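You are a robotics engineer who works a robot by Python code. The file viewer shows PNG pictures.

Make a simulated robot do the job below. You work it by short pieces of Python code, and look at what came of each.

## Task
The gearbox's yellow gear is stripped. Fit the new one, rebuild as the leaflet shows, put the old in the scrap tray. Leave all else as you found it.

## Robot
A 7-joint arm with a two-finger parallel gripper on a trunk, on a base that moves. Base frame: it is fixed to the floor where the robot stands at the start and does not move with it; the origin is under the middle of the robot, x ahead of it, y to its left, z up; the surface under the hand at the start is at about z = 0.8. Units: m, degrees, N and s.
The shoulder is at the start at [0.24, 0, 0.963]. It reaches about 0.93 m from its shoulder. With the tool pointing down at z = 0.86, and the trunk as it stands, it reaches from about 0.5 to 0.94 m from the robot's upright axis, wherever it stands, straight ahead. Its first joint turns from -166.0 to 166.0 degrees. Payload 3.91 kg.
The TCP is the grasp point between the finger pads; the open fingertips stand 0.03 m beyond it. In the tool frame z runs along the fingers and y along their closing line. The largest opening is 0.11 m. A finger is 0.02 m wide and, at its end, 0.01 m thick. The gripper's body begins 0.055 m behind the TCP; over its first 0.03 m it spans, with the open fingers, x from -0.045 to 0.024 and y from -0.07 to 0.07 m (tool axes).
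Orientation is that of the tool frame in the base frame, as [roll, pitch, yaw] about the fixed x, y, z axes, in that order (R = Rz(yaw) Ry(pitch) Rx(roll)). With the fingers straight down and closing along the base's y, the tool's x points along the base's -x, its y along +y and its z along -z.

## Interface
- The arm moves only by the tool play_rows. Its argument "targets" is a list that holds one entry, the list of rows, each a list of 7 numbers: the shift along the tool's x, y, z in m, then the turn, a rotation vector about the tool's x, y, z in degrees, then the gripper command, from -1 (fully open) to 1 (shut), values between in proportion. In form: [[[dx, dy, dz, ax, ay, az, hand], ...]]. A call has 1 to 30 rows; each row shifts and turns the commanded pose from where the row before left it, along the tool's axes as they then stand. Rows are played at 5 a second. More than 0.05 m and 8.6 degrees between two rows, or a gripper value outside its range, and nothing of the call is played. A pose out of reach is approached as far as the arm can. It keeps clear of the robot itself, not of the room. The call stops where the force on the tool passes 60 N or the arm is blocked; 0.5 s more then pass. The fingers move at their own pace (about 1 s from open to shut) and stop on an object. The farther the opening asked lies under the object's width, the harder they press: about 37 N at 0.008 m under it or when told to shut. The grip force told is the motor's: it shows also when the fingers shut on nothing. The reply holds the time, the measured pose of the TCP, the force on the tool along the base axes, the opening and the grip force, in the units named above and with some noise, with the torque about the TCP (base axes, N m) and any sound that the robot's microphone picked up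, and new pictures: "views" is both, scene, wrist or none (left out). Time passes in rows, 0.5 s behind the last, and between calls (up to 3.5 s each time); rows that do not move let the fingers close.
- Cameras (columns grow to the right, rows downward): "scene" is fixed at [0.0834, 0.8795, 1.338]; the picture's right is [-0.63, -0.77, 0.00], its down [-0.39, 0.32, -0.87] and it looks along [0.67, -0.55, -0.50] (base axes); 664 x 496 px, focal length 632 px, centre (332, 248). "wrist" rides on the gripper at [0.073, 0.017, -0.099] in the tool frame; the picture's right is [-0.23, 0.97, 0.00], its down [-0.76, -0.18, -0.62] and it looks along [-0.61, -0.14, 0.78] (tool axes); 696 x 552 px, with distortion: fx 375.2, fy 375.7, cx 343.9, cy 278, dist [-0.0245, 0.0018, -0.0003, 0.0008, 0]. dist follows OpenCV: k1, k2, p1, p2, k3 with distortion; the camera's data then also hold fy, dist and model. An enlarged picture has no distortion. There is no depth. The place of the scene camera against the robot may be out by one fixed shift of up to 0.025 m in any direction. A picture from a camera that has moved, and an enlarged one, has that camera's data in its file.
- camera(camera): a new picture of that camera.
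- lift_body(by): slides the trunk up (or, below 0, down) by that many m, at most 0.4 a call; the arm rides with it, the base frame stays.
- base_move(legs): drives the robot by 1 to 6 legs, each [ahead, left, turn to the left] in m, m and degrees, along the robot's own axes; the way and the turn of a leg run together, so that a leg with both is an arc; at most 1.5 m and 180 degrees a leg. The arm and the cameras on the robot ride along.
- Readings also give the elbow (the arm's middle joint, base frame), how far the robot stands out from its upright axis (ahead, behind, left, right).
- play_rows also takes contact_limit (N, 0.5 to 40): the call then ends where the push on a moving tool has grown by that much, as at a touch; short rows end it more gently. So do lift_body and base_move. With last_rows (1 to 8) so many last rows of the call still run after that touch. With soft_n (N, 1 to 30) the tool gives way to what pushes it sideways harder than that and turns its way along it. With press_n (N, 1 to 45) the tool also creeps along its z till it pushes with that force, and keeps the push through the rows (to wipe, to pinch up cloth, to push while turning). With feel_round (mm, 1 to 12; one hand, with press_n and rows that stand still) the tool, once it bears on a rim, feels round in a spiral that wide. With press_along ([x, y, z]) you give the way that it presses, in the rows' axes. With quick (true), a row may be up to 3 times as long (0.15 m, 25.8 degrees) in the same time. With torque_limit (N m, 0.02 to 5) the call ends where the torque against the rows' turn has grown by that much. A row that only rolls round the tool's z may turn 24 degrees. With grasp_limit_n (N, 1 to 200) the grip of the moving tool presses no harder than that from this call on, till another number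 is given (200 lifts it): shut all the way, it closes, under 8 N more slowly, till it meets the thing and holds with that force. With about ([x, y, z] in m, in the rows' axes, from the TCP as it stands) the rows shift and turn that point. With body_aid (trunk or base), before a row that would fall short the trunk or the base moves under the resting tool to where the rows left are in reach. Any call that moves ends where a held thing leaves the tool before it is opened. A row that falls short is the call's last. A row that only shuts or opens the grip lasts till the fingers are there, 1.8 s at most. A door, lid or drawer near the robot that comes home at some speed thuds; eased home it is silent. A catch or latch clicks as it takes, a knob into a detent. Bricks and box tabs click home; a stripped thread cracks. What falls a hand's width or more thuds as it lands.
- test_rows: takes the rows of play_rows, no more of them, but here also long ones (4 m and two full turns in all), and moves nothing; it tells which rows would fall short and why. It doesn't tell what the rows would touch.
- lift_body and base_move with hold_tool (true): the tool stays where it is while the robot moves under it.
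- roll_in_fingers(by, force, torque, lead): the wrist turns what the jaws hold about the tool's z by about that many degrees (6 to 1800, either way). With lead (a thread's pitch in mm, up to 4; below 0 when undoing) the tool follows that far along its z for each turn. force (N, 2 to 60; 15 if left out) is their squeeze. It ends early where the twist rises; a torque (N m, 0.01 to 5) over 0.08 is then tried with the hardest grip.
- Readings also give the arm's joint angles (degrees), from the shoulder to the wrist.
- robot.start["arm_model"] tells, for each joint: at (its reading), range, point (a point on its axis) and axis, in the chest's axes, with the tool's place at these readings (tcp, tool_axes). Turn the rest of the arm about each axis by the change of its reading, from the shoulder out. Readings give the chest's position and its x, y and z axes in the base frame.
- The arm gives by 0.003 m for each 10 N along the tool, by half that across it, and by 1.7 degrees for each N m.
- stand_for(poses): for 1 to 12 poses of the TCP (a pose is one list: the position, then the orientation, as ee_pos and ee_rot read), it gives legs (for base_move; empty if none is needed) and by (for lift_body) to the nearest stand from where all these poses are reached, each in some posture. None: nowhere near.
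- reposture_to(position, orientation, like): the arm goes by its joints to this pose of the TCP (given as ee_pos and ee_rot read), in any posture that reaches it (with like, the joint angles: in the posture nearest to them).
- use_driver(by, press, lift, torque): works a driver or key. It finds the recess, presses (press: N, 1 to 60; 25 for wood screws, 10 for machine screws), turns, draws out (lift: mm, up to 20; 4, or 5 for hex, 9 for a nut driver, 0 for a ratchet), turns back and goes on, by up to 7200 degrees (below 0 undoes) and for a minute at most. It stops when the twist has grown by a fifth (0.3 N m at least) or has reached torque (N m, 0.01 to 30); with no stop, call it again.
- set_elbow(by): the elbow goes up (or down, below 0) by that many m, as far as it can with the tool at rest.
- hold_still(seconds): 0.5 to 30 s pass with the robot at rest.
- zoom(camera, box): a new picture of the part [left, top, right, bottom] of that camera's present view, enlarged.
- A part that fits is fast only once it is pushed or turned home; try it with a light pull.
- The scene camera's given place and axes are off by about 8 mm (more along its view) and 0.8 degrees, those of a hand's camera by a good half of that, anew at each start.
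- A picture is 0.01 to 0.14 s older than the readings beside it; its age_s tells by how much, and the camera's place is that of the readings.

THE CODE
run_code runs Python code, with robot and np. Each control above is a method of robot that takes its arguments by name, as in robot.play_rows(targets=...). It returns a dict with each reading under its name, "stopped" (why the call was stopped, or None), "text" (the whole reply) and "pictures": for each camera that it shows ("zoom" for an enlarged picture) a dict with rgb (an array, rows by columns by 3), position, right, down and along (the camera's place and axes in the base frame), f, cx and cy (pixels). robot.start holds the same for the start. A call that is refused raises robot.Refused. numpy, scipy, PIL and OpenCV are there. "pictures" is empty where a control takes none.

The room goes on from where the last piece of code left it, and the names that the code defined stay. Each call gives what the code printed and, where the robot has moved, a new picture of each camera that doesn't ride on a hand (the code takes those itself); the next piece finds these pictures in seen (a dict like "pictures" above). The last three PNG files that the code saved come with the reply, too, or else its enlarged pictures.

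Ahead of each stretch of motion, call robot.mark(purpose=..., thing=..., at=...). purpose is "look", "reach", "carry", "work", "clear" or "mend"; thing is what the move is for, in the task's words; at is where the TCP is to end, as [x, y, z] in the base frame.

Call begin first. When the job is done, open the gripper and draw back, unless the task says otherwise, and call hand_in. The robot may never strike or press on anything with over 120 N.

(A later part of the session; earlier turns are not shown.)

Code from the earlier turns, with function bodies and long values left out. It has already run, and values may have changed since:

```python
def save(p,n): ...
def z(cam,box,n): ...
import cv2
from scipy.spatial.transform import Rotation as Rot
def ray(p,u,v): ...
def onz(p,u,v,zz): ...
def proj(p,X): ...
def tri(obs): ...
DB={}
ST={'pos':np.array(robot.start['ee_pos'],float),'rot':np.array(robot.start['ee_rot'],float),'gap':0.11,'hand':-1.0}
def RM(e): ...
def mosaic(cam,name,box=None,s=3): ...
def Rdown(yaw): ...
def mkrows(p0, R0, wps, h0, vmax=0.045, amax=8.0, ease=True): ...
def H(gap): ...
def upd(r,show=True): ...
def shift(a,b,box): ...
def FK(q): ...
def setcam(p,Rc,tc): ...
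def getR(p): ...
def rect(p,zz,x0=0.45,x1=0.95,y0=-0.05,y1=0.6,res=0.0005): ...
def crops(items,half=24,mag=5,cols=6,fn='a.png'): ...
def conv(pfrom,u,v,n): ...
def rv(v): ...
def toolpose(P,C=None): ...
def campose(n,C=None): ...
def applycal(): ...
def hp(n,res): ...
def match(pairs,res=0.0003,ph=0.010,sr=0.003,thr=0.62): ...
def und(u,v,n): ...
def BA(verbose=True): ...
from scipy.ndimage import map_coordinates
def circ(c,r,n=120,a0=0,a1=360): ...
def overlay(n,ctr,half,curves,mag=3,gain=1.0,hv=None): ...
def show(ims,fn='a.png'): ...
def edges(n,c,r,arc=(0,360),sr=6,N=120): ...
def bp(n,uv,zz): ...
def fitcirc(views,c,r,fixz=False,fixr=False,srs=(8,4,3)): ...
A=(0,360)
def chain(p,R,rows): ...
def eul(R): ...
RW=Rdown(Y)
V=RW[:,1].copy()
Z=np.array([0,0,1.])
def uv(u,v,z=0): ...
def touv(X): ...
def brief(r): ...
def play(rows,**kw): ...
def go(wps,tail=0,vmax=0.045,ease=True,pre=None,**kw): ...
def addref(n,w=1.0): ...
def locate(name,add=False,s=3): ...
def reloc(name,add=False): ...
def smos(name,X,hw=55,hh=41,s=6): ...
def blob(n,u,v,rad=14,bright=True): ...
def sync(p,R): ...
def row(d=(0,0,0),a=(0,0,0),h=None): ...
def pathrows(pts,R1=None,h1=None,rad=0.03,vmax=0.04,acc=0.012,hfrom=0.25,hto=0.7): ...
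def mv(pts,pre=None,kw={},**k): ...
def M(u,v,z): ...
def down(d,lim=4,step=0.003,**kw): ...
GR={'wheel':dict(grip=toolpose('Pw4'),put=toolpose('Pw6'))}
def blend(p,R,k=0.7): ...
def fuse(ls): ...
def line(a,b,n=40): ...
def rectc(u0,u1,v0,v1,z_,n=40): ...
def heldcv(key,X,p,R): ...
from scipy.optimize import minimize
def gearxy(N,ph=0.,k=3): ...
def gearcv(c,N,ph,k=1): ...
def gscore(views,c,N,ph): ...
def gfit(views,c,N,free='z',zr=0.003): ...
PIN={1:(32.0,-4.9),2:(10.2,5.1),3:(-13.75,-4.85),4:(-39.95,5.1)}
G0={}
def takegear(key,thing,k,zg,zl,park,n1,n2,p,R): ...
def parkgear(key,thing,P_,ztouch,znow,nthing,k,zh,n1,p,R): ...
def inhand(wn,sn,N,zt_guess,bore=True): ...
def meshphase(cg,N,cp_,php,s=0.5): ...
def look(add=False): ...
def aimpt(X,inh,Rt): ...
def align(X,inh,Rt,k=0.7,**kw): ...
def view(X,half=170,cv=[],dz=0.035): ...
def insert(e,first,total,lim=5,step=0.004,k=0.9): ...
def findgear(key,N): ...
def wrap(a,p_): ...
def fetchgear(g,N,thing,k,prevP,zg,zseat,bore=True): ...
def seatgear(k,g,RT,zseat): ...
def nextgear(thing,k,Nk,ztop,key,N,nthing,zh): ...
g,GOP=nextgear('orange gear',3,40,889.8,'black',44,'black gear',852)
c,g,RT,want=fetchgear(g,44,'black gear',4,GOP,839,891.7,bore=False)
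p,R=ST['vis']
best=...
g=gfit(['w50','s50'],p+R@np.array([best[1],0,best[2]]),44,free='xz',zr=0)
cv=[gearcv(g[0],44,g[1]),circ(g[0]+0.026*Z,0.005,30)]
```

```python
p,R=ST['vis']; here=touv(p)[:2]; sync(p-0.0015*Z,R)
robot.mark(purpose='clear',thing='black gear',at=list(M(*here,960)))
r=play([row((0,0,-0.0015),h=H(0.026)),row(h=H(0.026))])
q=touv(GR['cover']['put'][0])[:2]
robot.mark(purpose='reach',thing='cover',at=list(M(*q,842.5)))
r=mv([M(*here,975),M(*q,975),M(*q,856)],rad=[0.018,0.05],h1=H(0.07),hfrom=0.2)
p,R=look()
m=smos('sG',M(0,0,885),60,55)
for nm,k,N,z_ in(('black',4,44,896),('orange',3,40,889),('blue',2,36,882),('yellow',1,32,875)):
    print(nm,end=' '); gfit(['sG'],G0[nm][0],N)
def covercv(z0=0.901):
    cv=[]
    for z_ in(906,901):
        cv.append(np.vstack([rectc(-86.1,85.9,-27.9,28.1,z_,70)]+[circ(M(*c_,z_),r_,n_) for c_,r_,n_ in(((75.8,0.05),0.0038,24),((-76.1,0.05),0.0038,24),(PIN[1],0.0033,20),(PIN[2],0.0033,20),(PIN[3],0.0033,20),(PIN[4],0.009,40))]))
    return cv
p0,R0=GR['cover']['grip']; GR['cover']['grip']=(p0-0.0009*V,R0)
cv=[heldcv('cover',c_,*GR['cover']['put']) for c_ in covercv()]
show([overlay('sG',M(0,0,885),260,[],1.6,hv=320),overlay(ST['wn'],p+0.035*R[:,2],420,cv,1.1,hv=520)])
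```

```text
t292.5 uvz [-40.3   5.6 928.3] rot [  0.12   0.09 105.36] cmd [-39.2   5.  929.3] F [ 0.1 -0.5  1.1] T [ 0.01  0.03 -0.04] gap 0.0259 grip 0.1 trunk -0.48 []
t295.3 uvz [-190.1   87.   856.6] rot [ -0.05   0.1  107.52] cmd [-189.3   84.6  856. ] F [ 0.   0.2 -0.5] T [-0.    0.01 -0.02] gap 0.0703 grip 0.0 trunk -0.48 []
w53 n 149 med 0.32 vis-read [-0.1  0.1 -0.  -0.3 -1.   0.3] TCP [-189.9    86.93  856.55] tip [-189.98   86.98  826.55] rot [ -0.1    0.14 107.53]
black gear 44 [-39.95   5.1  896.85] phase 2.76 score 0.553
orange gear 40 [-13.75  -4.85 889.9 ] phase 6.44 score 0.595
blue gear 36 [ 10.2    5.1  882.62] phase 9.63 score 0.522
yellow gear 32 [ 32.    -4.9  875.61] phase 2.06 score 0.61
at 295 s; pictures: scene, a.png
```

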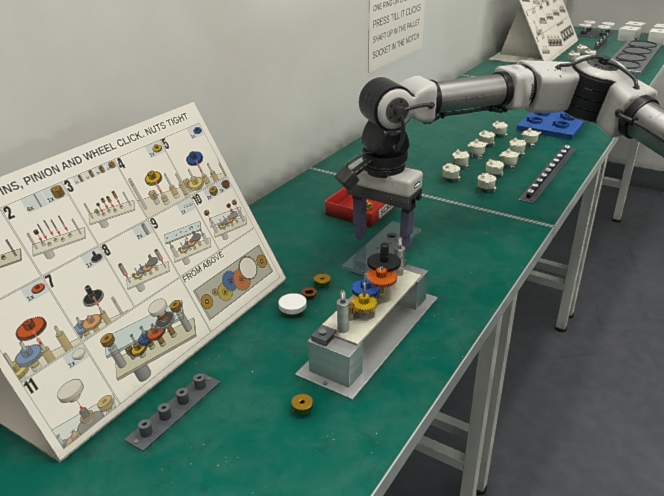

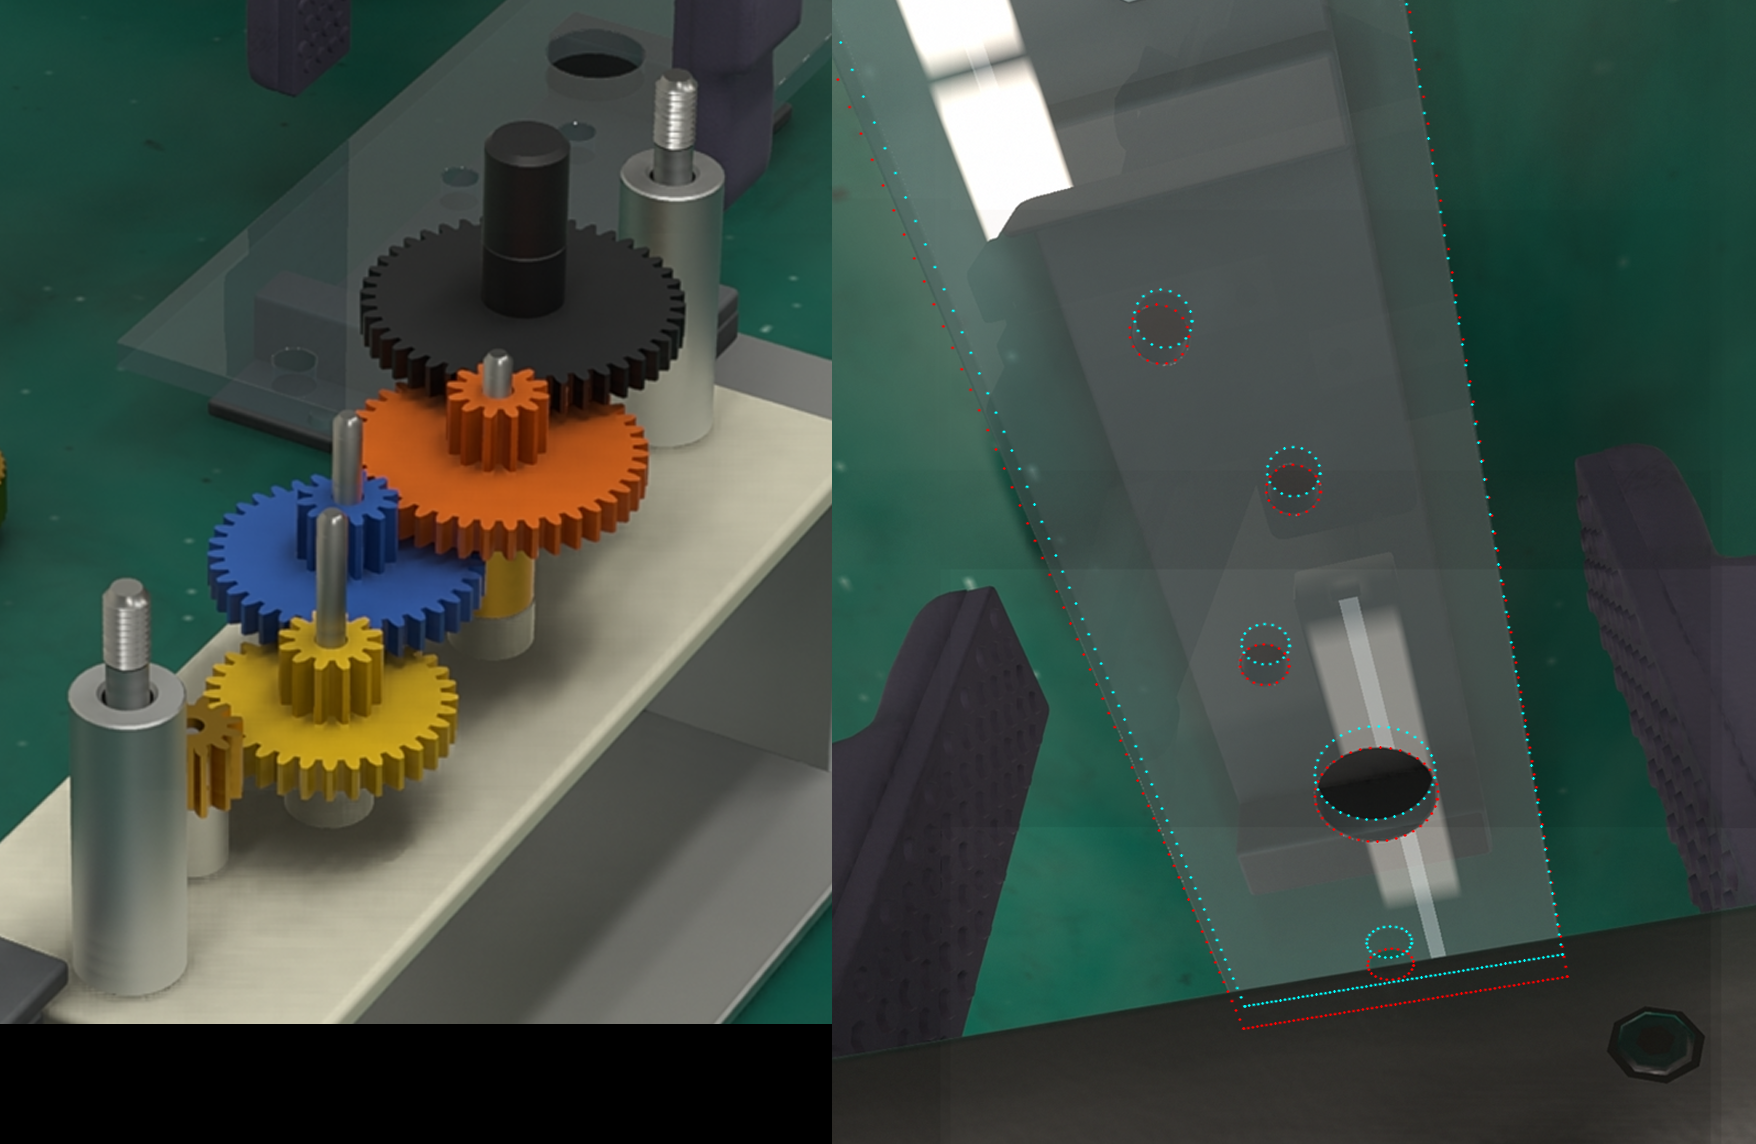

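```python
blend(p,R,0.7)
r=play(mkrows(ST['cp'],ST['cR'],[(M(*q,842.3),RW,H(0.063))],0,vmax=0.006)+[row(h=1),row(h=1)])
assert 0.053<r['finger_gap']<0.057
blend(*fuse([r]),0.4)
robot.mark(purpose='carry',thing='cover',at=list(M(0,0,926.5)))
r=mv([M(*q,966),M(0,0,966),M(0,0,953)],rad=[0.04,0.012])
p,R=look(); sn='s'+ST['wn'][1:]; smos(sn,M(0,0,915),70,55)
def covermodel():
    P=[];Nn=[]
    for z_ in(0.005,0.0):
        for (cu,cv_),r_,n_ in(((75.8,0.05),3.7,40),((-76.1,0.05),3.7,40),(PIN[1],3.2,40),(PIN[2],3.2,40),(PIN[3],3.2,40),(PIN[4],8.8,80)):
            a=np.linspace(0,2*np.pi,n_,endpoint=False); d=np.c_[np.cos(a),np.sin(a),0*a]; P.append(np.array([cu/1e3,cv_/1e3,-z_])+d*r_/1e3); Nn.append(d)
        for s_ in(-1,1):
            t=np.linspace(-1,1,100); P.append(np.c_[t*0.0855-0.00015,0*t+s_*0.028+0.00005,0*t-z_]); Nn.append(np.tile([0,1.,0],(100,1)))
            t=np.linspace(-1,1,40); P.append(np.c_[0*t+s_*0.086-0.00015,t*0.0275,0*t-z_]); Nn.append(np.tile([1.,0,0],(40,1)))
    return np.vstack(P),np.vstack(Nn)
CP_,CN_=covermodel()
def cscore(views,c,Rc,d=0.00025):
    s=0
    for n in views:
        v=DB[n]
        if 'lg' not in v: v['lg']=np.log(cv2.GaussianBlur(v['rgb'].astype(np.float32),(0,0),0.7)+15)
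        val=[]
        for sg in(-1,1):
            q_=proj(v,(CP_+sg*d*CN_)@Rc.T+c); val.append(np.stack([map_coordinates(v['lg'][...,k],[q_[:,1],q_[:,0]],order=1,mode='nearest') for k in range(3)],1))
        s+=np.tanh(np.linalg.norm(val[0]-val[1],axis=1)/0.25).mean()
    return s/len(views)
def cfit(views,c,Rc):
    for d in(0.0006,0.0003,0.0002):
        f=lambda x:-cscore(views,c+x[:3]/1000,Rc@rv(x[3:]*[1/30,1/80,1/80]),d)
        o=minimize(f,np.zeros(6),method='Nelder-Mead',options=dict(initial_simplex=np.vstack([np.zeros(6),np.eye(6)*d*800]),xatol=0.01,fatol=1e-5,maxfev=1500))
        c=c+o.x[:3]/1000; Rc=Rc@rv(o.x[3:]*[1/30,1/80,1/80])
    print('cover',touv(c).round(2),eul(Rc),round(-o.fun,3)); return c,Rc
cc,Rc=cfit([ST['wn'],sn],p+R@np.array([0,0,0.0255]),R)
print('in tool',R.T@(cc-p)*1000,np.degrees(Rot.from_matrix(R.T@Rc).as_rotvec()))
c00,R00=cfit(['w18','s18'],M(0,0,901),RW)
cv=[(CP_@Rc.T+cc)[::2]]
show([overlay(sn,M(0,0,920),335,cv,1.5,hv=300),overlay(ST['wn'],p+0.035*R[:,2],400,cv,1.1,hv=560)])
```

```text
t297.6 uvz [-189.2   83.6  841.8] rot [  0.01   0.09 107.49] cmd [-189.3   84.6  842.3] F [-0.2  0.3  0.2] T [ 0.02  0.02 -0.02] gap 0.0552 grip 36.7 trunk -0.48 []
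t300.4 uvz [  1.2  -1.6 952. ] rot [ -0.06  -0.42 107.48] cmd [  0.   0. 953.] F [-0.2 -0.4 -0.6] T [-0.04 -0.02 -0.02] gap 0.0552 grip 37.0 trunk -0.48 []
w54 n 257 med 0.23 vis-read [ 0.3 -0.1 -0.1  0.1 -0.7  0.9] TCP [  1.07  -1.36 951.9 ] tip [  1.29  -1.31 921.9 ] rot [ -0.1   -0.41 107.54]
cover [  0.88  -1.3  926.67] [ -0.2   -0.5  107.56] 0.419
in tool [-0.3717  0.0183 25.2317] [-0.1029  0.0859 -0.0202]
cover [  0.04   0.15 900.59] [ -0.18   0.03 107.5 ] 0.44
at 300 s; pictures: scene, a.png
```

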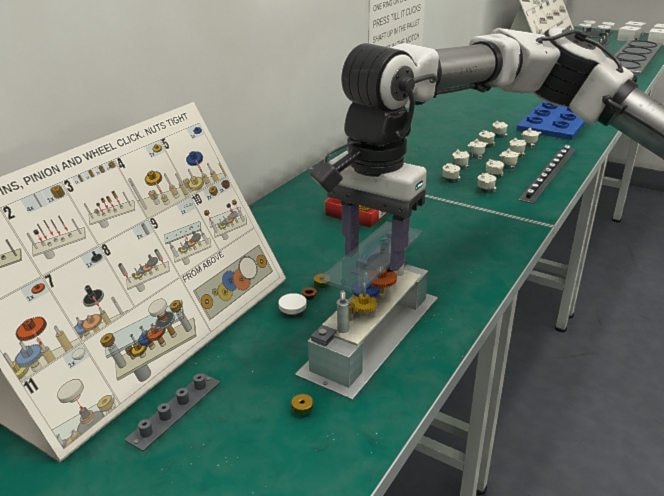

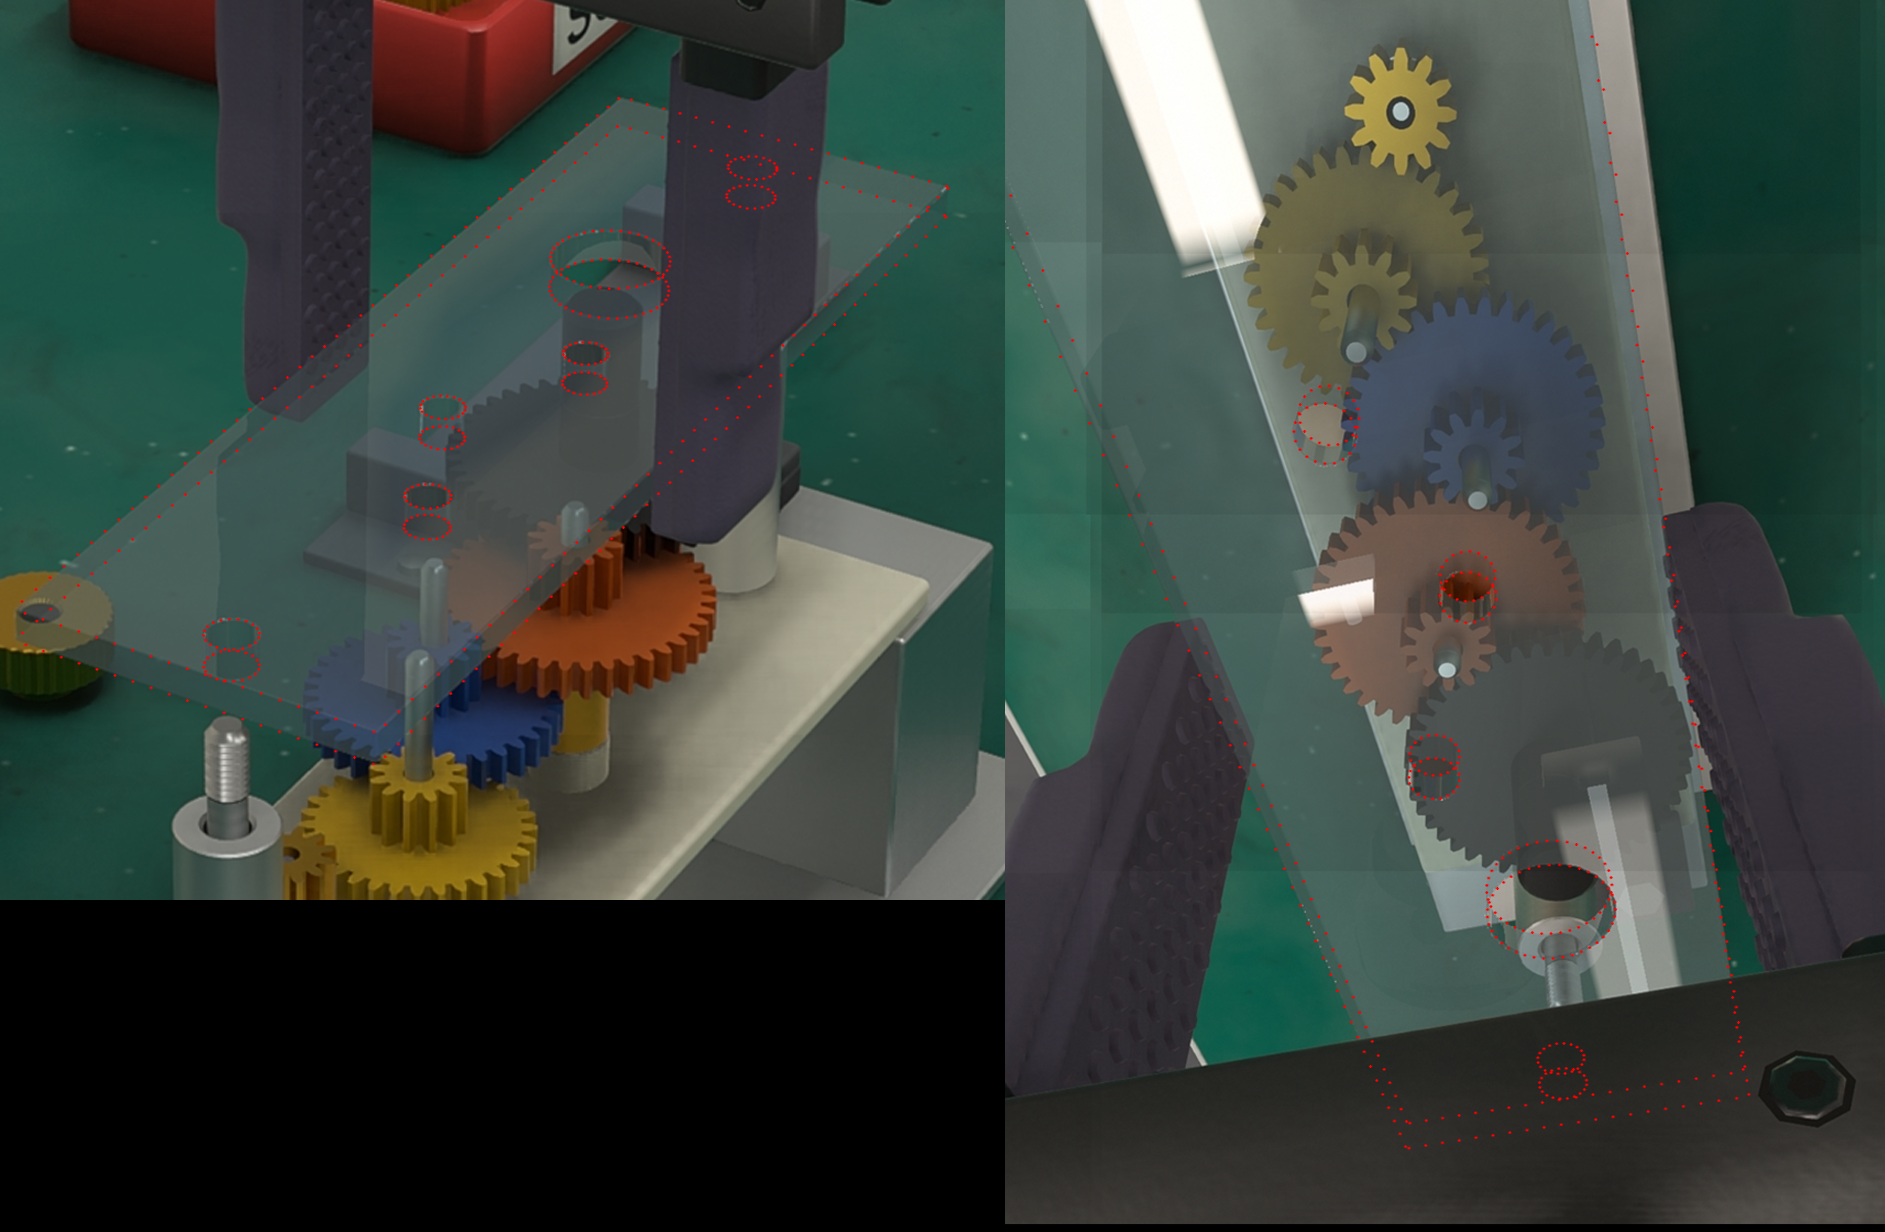

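```python
INH=R.T@(cc-p); RT=Rdown(107.55)@rv(np.radians([0,-0.06,0]))
e=align(M(0,0.1,919),INH,RT,k=0.65)
p,R=ST['vis']
if np.hypot(e[0],e[1])<1.2 and abs(eul(R)[2]-107.55)<0.4:
    zb=(p+R@INH)[2]
    r=insert(e,max(0.0003,zb-0.918),zb-0.9007+0.0015,lim=6)
    p,R=look(); print('underside',touv(p+R@INH))
sn='s'+ST['wn'][1:]; smos(sn,M(0,0,905),70,55)
cc,Rc=cfit([ST['wn'],sn],p+R@INH,R)
show([overlay(sn,M(0,0,905),330,[],1.4),cv2.resize(DB[ST['wn']]['rgb'][:,500:1600],None,fx=.77,fy=.77)])
```

```text
t301.7 uvz [  0.2   0.8 945.4] rot [ -0.     0.32 107.52] cmd [  0.4   0.1 944.2] F [0.6 0.7 0.2] T [0.   0.02 0.01] gap 0.0552 grip 37.0 trunk -0.48 []
w55 n 249 med 0.23 vis-read [ 0.2 -0.  -0.2  0.8  0.7 -0.2] TCP [  0.09   1.   945.28] tip [ -0.05   0.99 915.28] rot [  0.02   0.27 107.51]
ERR mm [-0.4   0.91  1.05]
t303.4 uvz [ -0.1  -0.1 925.9] rot [  0.03   0.09 107.5 ] cmd [  0.4   0.2 924.4] F [-0.7 -0.8  3.1] T [-0.02 -0.25 -0.04] gap 0.0552 grip 37.4 trunk -0.48 []
w56 n 185 med 0.24 vis-read [-0.3 -0.1  0.2 -0.7 -0.4  0.6] TCP [ -0.14  -0.42 926.11] tip [ -0.2   -0.42 896.11] rot [  0.01   0.13 107.54]
underside [ -0.5656  -0.4059 900.8779]
cover [ -0.74  -0.43 900.6 ] [ -0.1    0.03 107.54] 0.435
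at 303 s; pictures: scene, a.png
```

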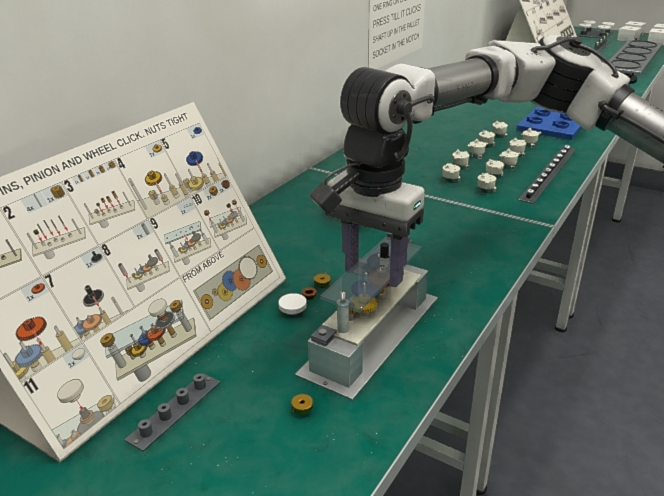

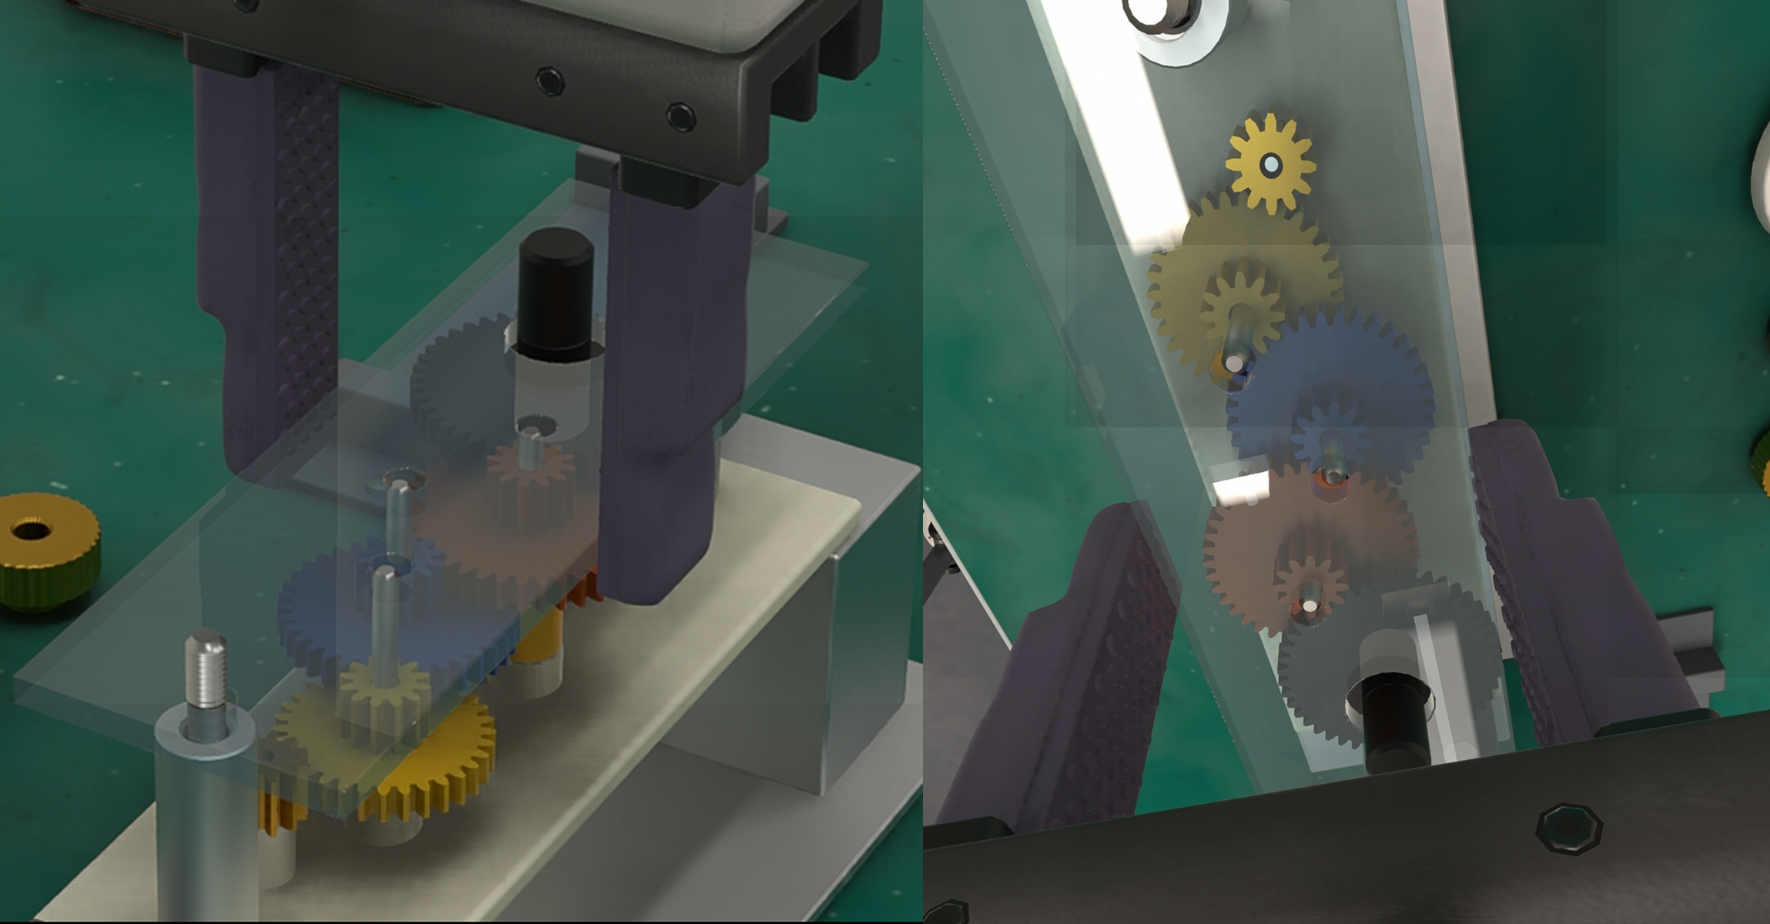

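```python
sync(p-0.0012*Z,R)
r=play([row((0.0005,0.0004,-0.0009))])
p,R=look(); sn='s'+ST['wn'][1:]; smos(sn,M(0,0,905),70,55)
cc,Rc=cfit([ST['wn'],sn],p+R@INH,R)
smos('sf',M(-30,125,810),55,41)
b=fitcirc([('sf',(200,400))],M(-30,125,809.8),0.011,fixz=True,fixr=True,srs=(5,3)); print(touv(b))
n_=fitcirc([('sf',(200,400))],M(-66,125,813.3),0.0125,fixz=True,fixr=True,srs=(5,3)); print(touv(n_))
show([overlay('sf',M(-35,125,810),170,[circ(b[:3],b[3],40),circ(n_[:3],n_[3],40)],2.5)])
```

```text
t303.9 uvz [  0.2   0.4 926.3] rot [  0.13   0.07 107.52] cmd [  0.4  -0.  925.8] F [-0.4 -0.2  0.7] T [0.02 0.09 0.  ] gap 0.0552 grip 37.7 trunk -0.48 []
w57 n 174 med 0.27 vis-read [-0.   0.3 -0.2 -1.1 -1.5  0.2] TCP [  0.47   0.46 926.09] tip [  0.38   0.42 896.09] rot [  0.07   0.16 107.53]
cover [ -0.26   0.33 900.49] [ -0.16   0.09 107.53] 0.423
circle [707.1201 418.4686 809.8     11.    ] med 0.09424635890588166
[-29.8535 124.9521 809.8   ]
circle [718.2319 383.6518 813.3     12.5   ] med 0.09752326488073754
[-66.4004 125.0161 813.3   ]
at 304 s; pictures: scene, a.png
```

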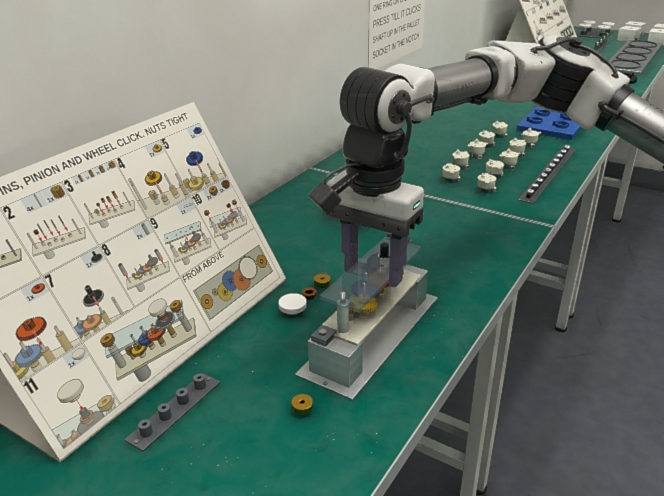

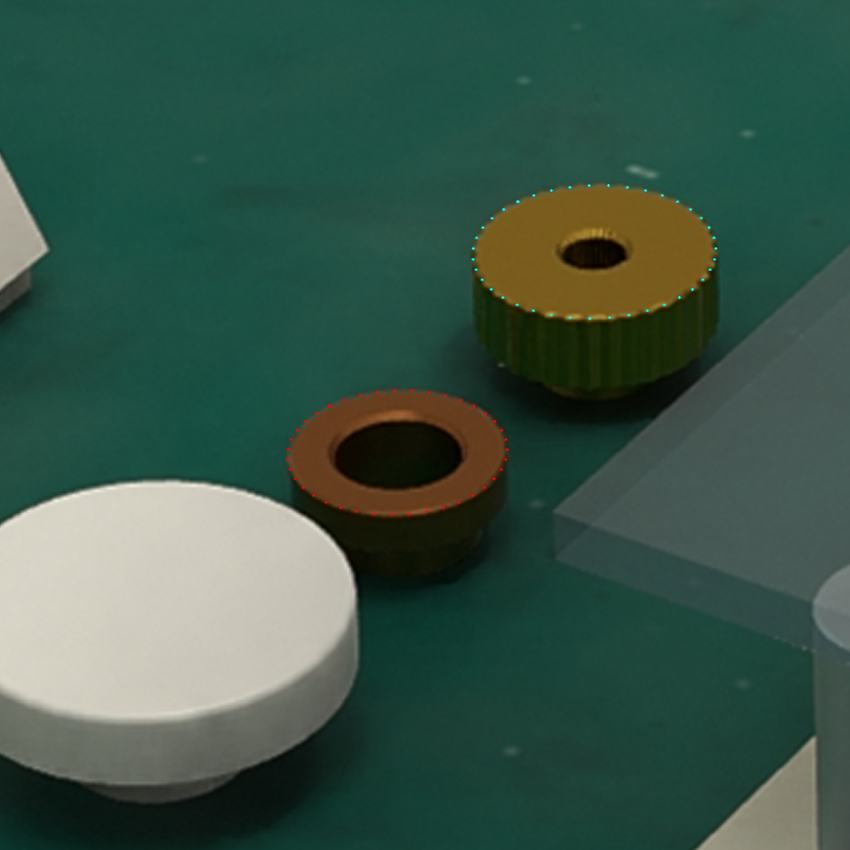

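```python
sync(p,R); here=touv(p)[:2]; q=touv(n_)[:2]
robot.mark(purpose='clear',thing='cover',at=list(M(*here,960)))
r=play([row(h=H(0.068))])
robot.mark(purpose='reach',thing='right nut',at=list(M(*q,833.5)))
r=mv([M(*here,976),M(*q,976),M(*q,846)],rad=[0.018,0.05],h1=H(0.038),hfrom=0.25)
p,R=look()
def nutfit(views,X,fixz=True):
    q_=blob(views[0],*proj(DB[views[0]],X),rad=48,bright=False); X=bp(views[0],q_,X[2])[0]
    return fitcirc([(v,A) for v in views],X,0.0035,fixz=fixz,srs=(5,3))
n_=fitcirc([(ST['wn'],(200,380))],n_[:3],0.0125,fixz=True,fixr=True,srs=(10,4)); print(touv(n_))
show([overlay(ST['wn'],p+0.03*R[:,2],220,[circ(n_[:3],n_[3],50),circ(n_[:3],0.0038,20)],2)])
```

```text
t304.7 uvz [  0.5   0.3 926.1] rot [  0.03   0.05 107.51] cmd [  0.5   0.5 926.1] F [0.2 0.3 0.7] T [0. 0. 0.] gap 0.0681 grip 0.1 trunk -0.48 []
t307.3 uvz [-67.5 124.8 844.3] rot [  0.04   0.06 107.49] cmd [-66.4 125.  846. ] F [-0.5 -0.7  0.2] T [-0.01  0.03  0.05] gap 0.0382 grip 0.0 trunk -0.48 []
w58 n 55 med 0.5 vis-read [-0.1  0.1 -0.  -0.1 -0.7  0.1] TCP [-67.34 124.73 844.28] tip [-67.39 124.73 814.28] rot [ -0.     0.08 107.49]
circle [717.4917 383.9498 813.3     12.5   ] med 0.09859319287967935
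[-65.8926 124.4008 813.3   ]
at 307 s; pictures: scene, a.png
```

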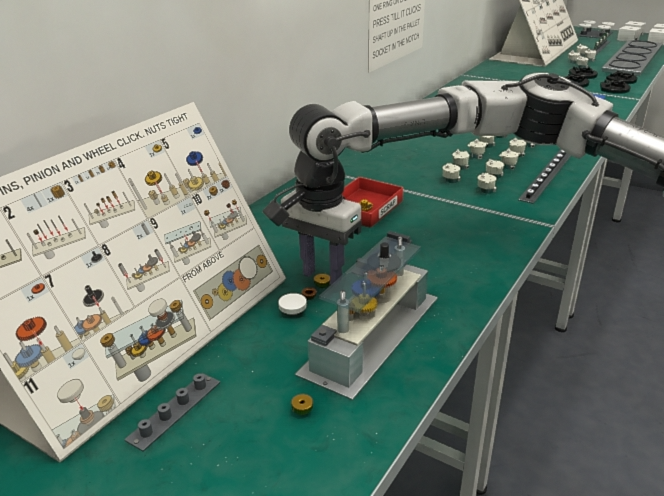

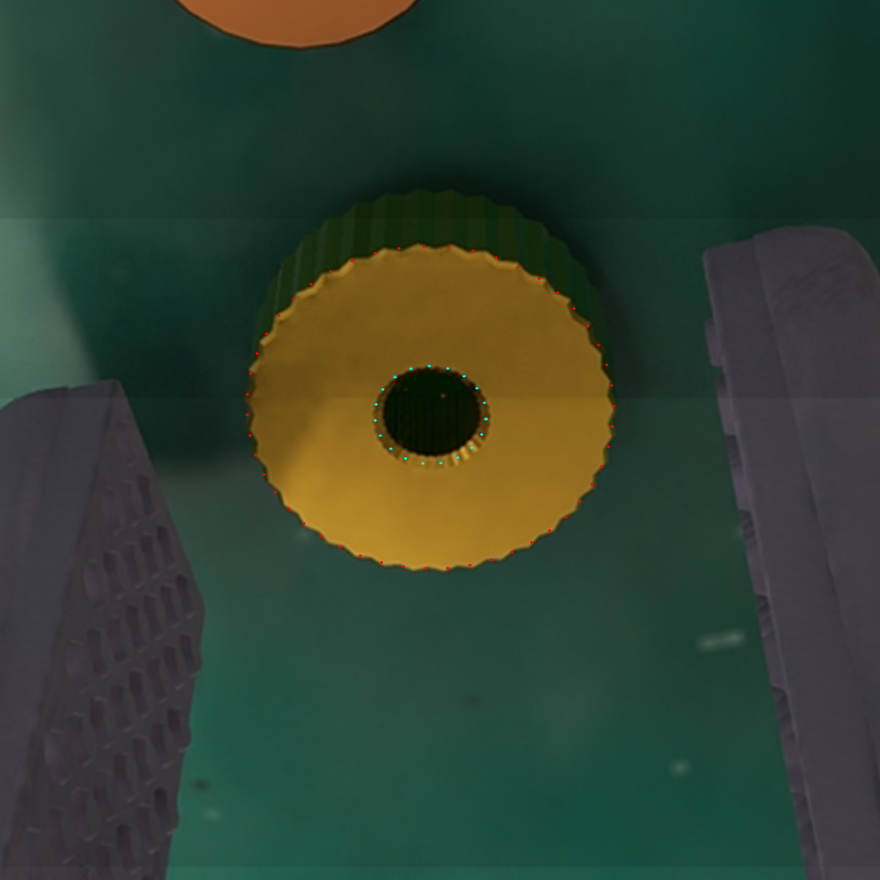

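```python
STUD={'R':(-76.1,0.1),'L':(75.75,0.08)}
def nutinhand(ztop):
    p,R=ST['vis']; wn=ST['wn']; sn='s'+wn[1:]; X=p+R@np.array([0,0,ztop]); smos(sn,X-0.005*Z,55,41)
    def sc(c):
        s=0
        for n in(wn,sn):
            v=DB[n]
            if 'lg' not in v: v['lg']=np.log(cv2.GaussianBlur(v['rgb'].astype(np.float32),(0,0),0.7)+15)
            def samp(r_):
                q_=proj(v,circ(c,r_,90)); return np.stack([map_coordinates(v['lg'][...,k],[q_[:,1],q_[:,0]],order=1,mode='nearest') for k in range(3)],1)
            for a,b in RINGS: s+=np.tanh(np.linalg.norm(samp(a)-samp(b),axis=1)/0.5).mean()
        return s
    _,dx,dz=max((sc(X+R@np.array([dx,0,dz])),dx,dz) for dx in np.arange(-0.002,0.0021,0.00015) for dz in np.arange(-0.002,0.0021,0.00015))
    inh=np.array([dx,0,ztop+dz]); c=p+R@inh; print('top in tool',inh*1000,touv(c))
    cv=[circ(c,(a+b)/2,40) for a,b in RINGS]
    show([overlay(sn,c-0.005*Z,110,cv,4,1.3),overlay(wn,c,180,cv,2.5,1.3)]); return inh
def fetchnut(q,side,thing):
    blend(*ST['vis'],0.7)
    r=play(mkrows(ST['cp'],ST['cR'],[(M(*q,833.8),RW,H(0.032))],0,vmax=0.006)+[row(h=1),row(h=1)])
    assert 0.022<r['finger_gap']<0.026
    blend(*fuse([r]),0.4)
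    robot.mark(purpose='carry',thing=thing,at=list(M(*STUD[side],944)))
    r=mv([M(*q,972),M(*STUD[side],972),M(*STUD[side],957)],rad=[0.045,0.012])
    look(); return nutinhand(0.0205)
RINGS=[(0.0122,0.0128),(0.0035,0.0041)]
inh=fetchnut(touv(n_)[:2],'R','right nut')
```

```text
t309.4 uvz [-65.5 124.  834.6] rot [  0.04   0.03 107.48] cmd [-65.9 124.4 833.8] F [-0.1 -0.3  0.4] T [ 0.04 -0.02  0.04] gap 0.0235 grip 37.6 trunk -0.48 []
t311.8 uvz [-75.6  -0.5 958.1] rot [ -0.02   0.07 107.51] cmd [-76.1   0.1 957. ] F [ 0.4 -0.3  0. ] T [ 0.01 -0.02 -0.02] gap 0.0235 grip 36.9 trunk -0.48 []
w59 n 339 med 0.24 vis-read [ 0.5  0.  -0.8 -1.   0.  -0.5] TCP [-75.76  -0.05 957.29] tip [-75.82  -0.05 927.29] rot [ -0.     0.12 107.49]
top in tool [-0.35  0.   20.75] [-76.1547  -0.0515 936.5387]
at 312 s; pictures: scene, a.png
```

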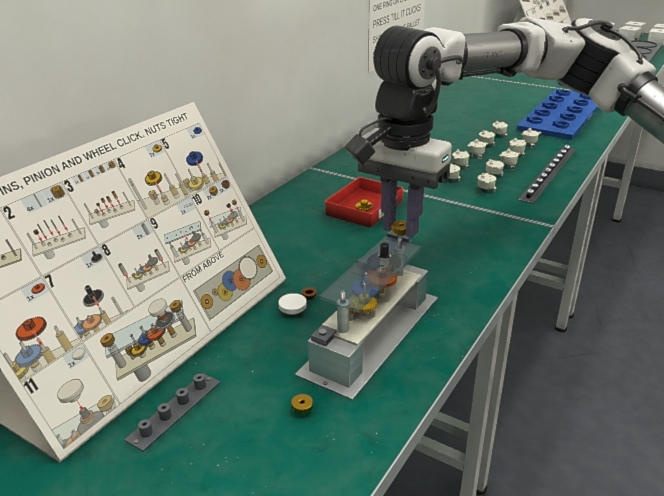

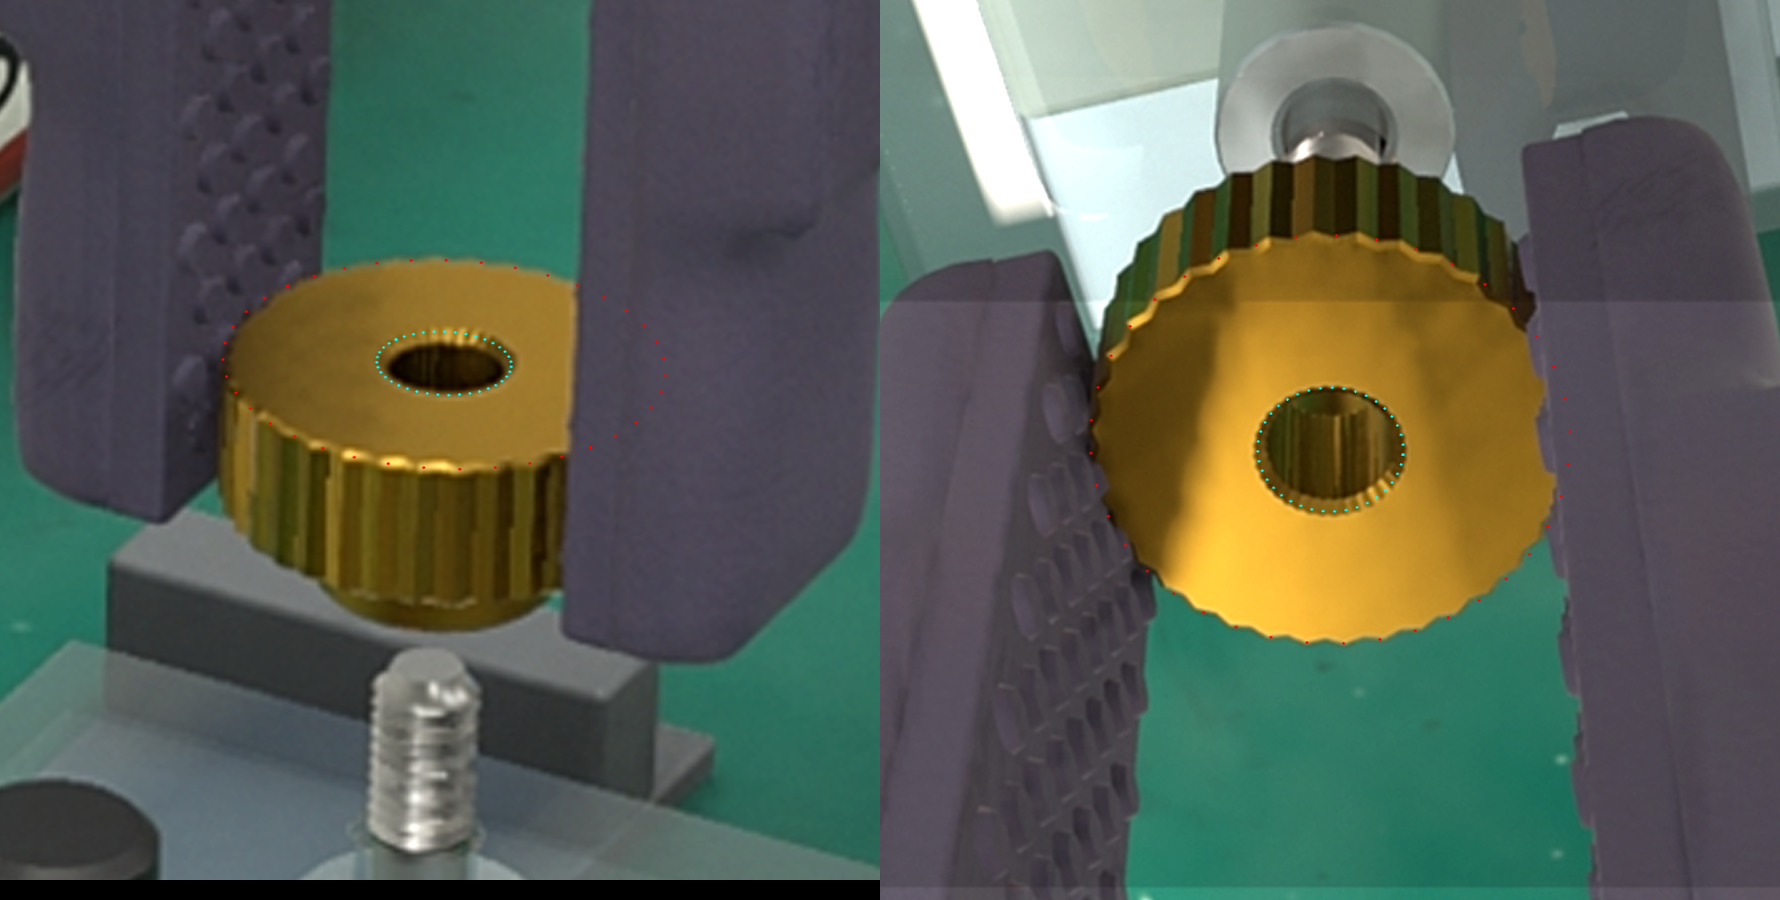

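```python
p,R=ST['vis']; e=touv(p+R@inh)-[*STUD['R'],0]
r=insert(e,0.004,0.017,lim=4,step=0.002)
p,R=look(); print('top',touv(p+R@inh))
view(M(*STUD['R'],915),130,dz=0.025)
```

```text
t314.0 uvz [-75.6   0.1 944.4] rot [ -0.     0.04 107.49] cmd [-75.6   0.1 944.4] F [0.9 0.6 0.3] T [ 0.03 -0.02  0.  ] gap 0.0235 grip 37.1 trunk -0.48 ["stopped in row 9: the force on the tool changed by as much as was asked; the commanded pose now lies on the row's line, as far along as the tool got"]
w60 n 319 med 0.22 vis-read [-0.   0.1 -0.1 -0.9 -0.2 -0.1] TCP [-75.59   0.09 944.31] tip [-75.63   0.09 914.31] rot [  0.     0.09 107.48]
top [-75.9694   0.0867 923.5574]
at 314 s; pictures: scene, a.png
```

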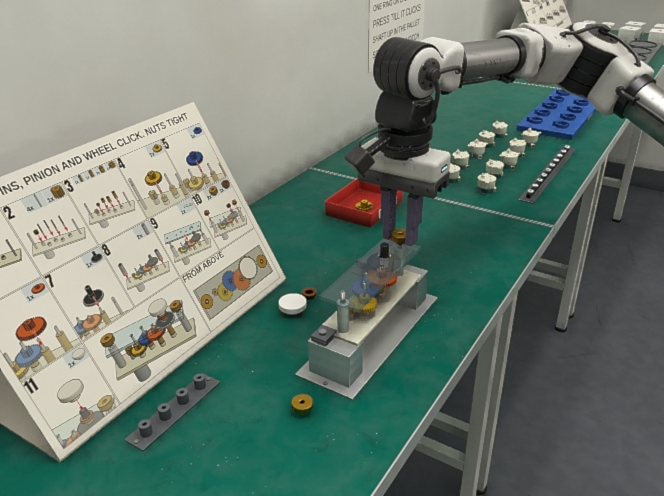

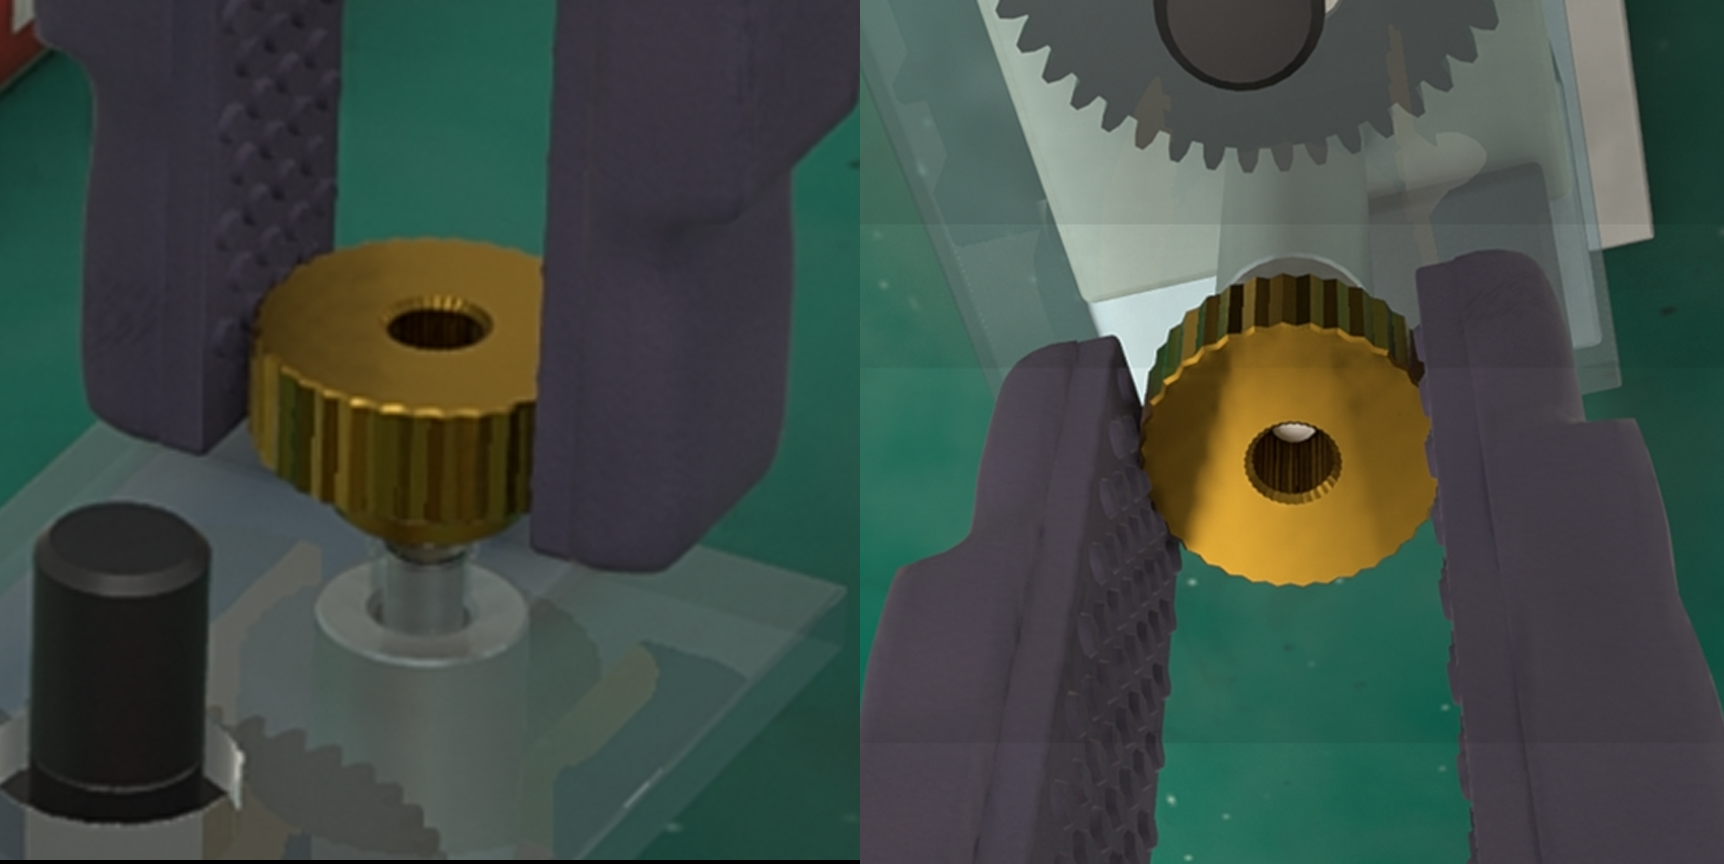

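```python
robot.mark(purpose='work',thing='right nut',at=list(M(*STUD['R'],939.7)))
r=robot.roll_in_fingers(by=1800,force=20,torque=0.4,lead=1.0); upd(r,False); brief(r)
p,R=look()
view(M(*STUD['R'],913),130,cv=[circ(M(*STUD['R'],919.1),0.0125,40),circ(M(*STUD['R'],919.1),0.0038,20)],dz=0.025)
```

```text
t382.7 uvz [-75.9  -1.1 941.5] rot [  -0.3    -0.47 -174.83] cmd [-75.6   0.1 944.4] F [ 0.   0.3 -0.1] T [-0.   -0.02  0.01] gap 0.0382 grip 0.0 trunk -0.48 ['fingers rolled: 1480.0', 'strokes: 12', 'stopped: the twist at the wrist rose to the torque asked for']
w61 n 426 med 0.26 vis-read [ 0.1 -0.  -0.6  0.1  0.7 -0.5] TCP [-75.97  -1.08 940.92] tip [-75.76  -1.3  910.92] rot [  -0.31   -0.51 -174.85]
at 383 s; pictures: scene, a.png
```

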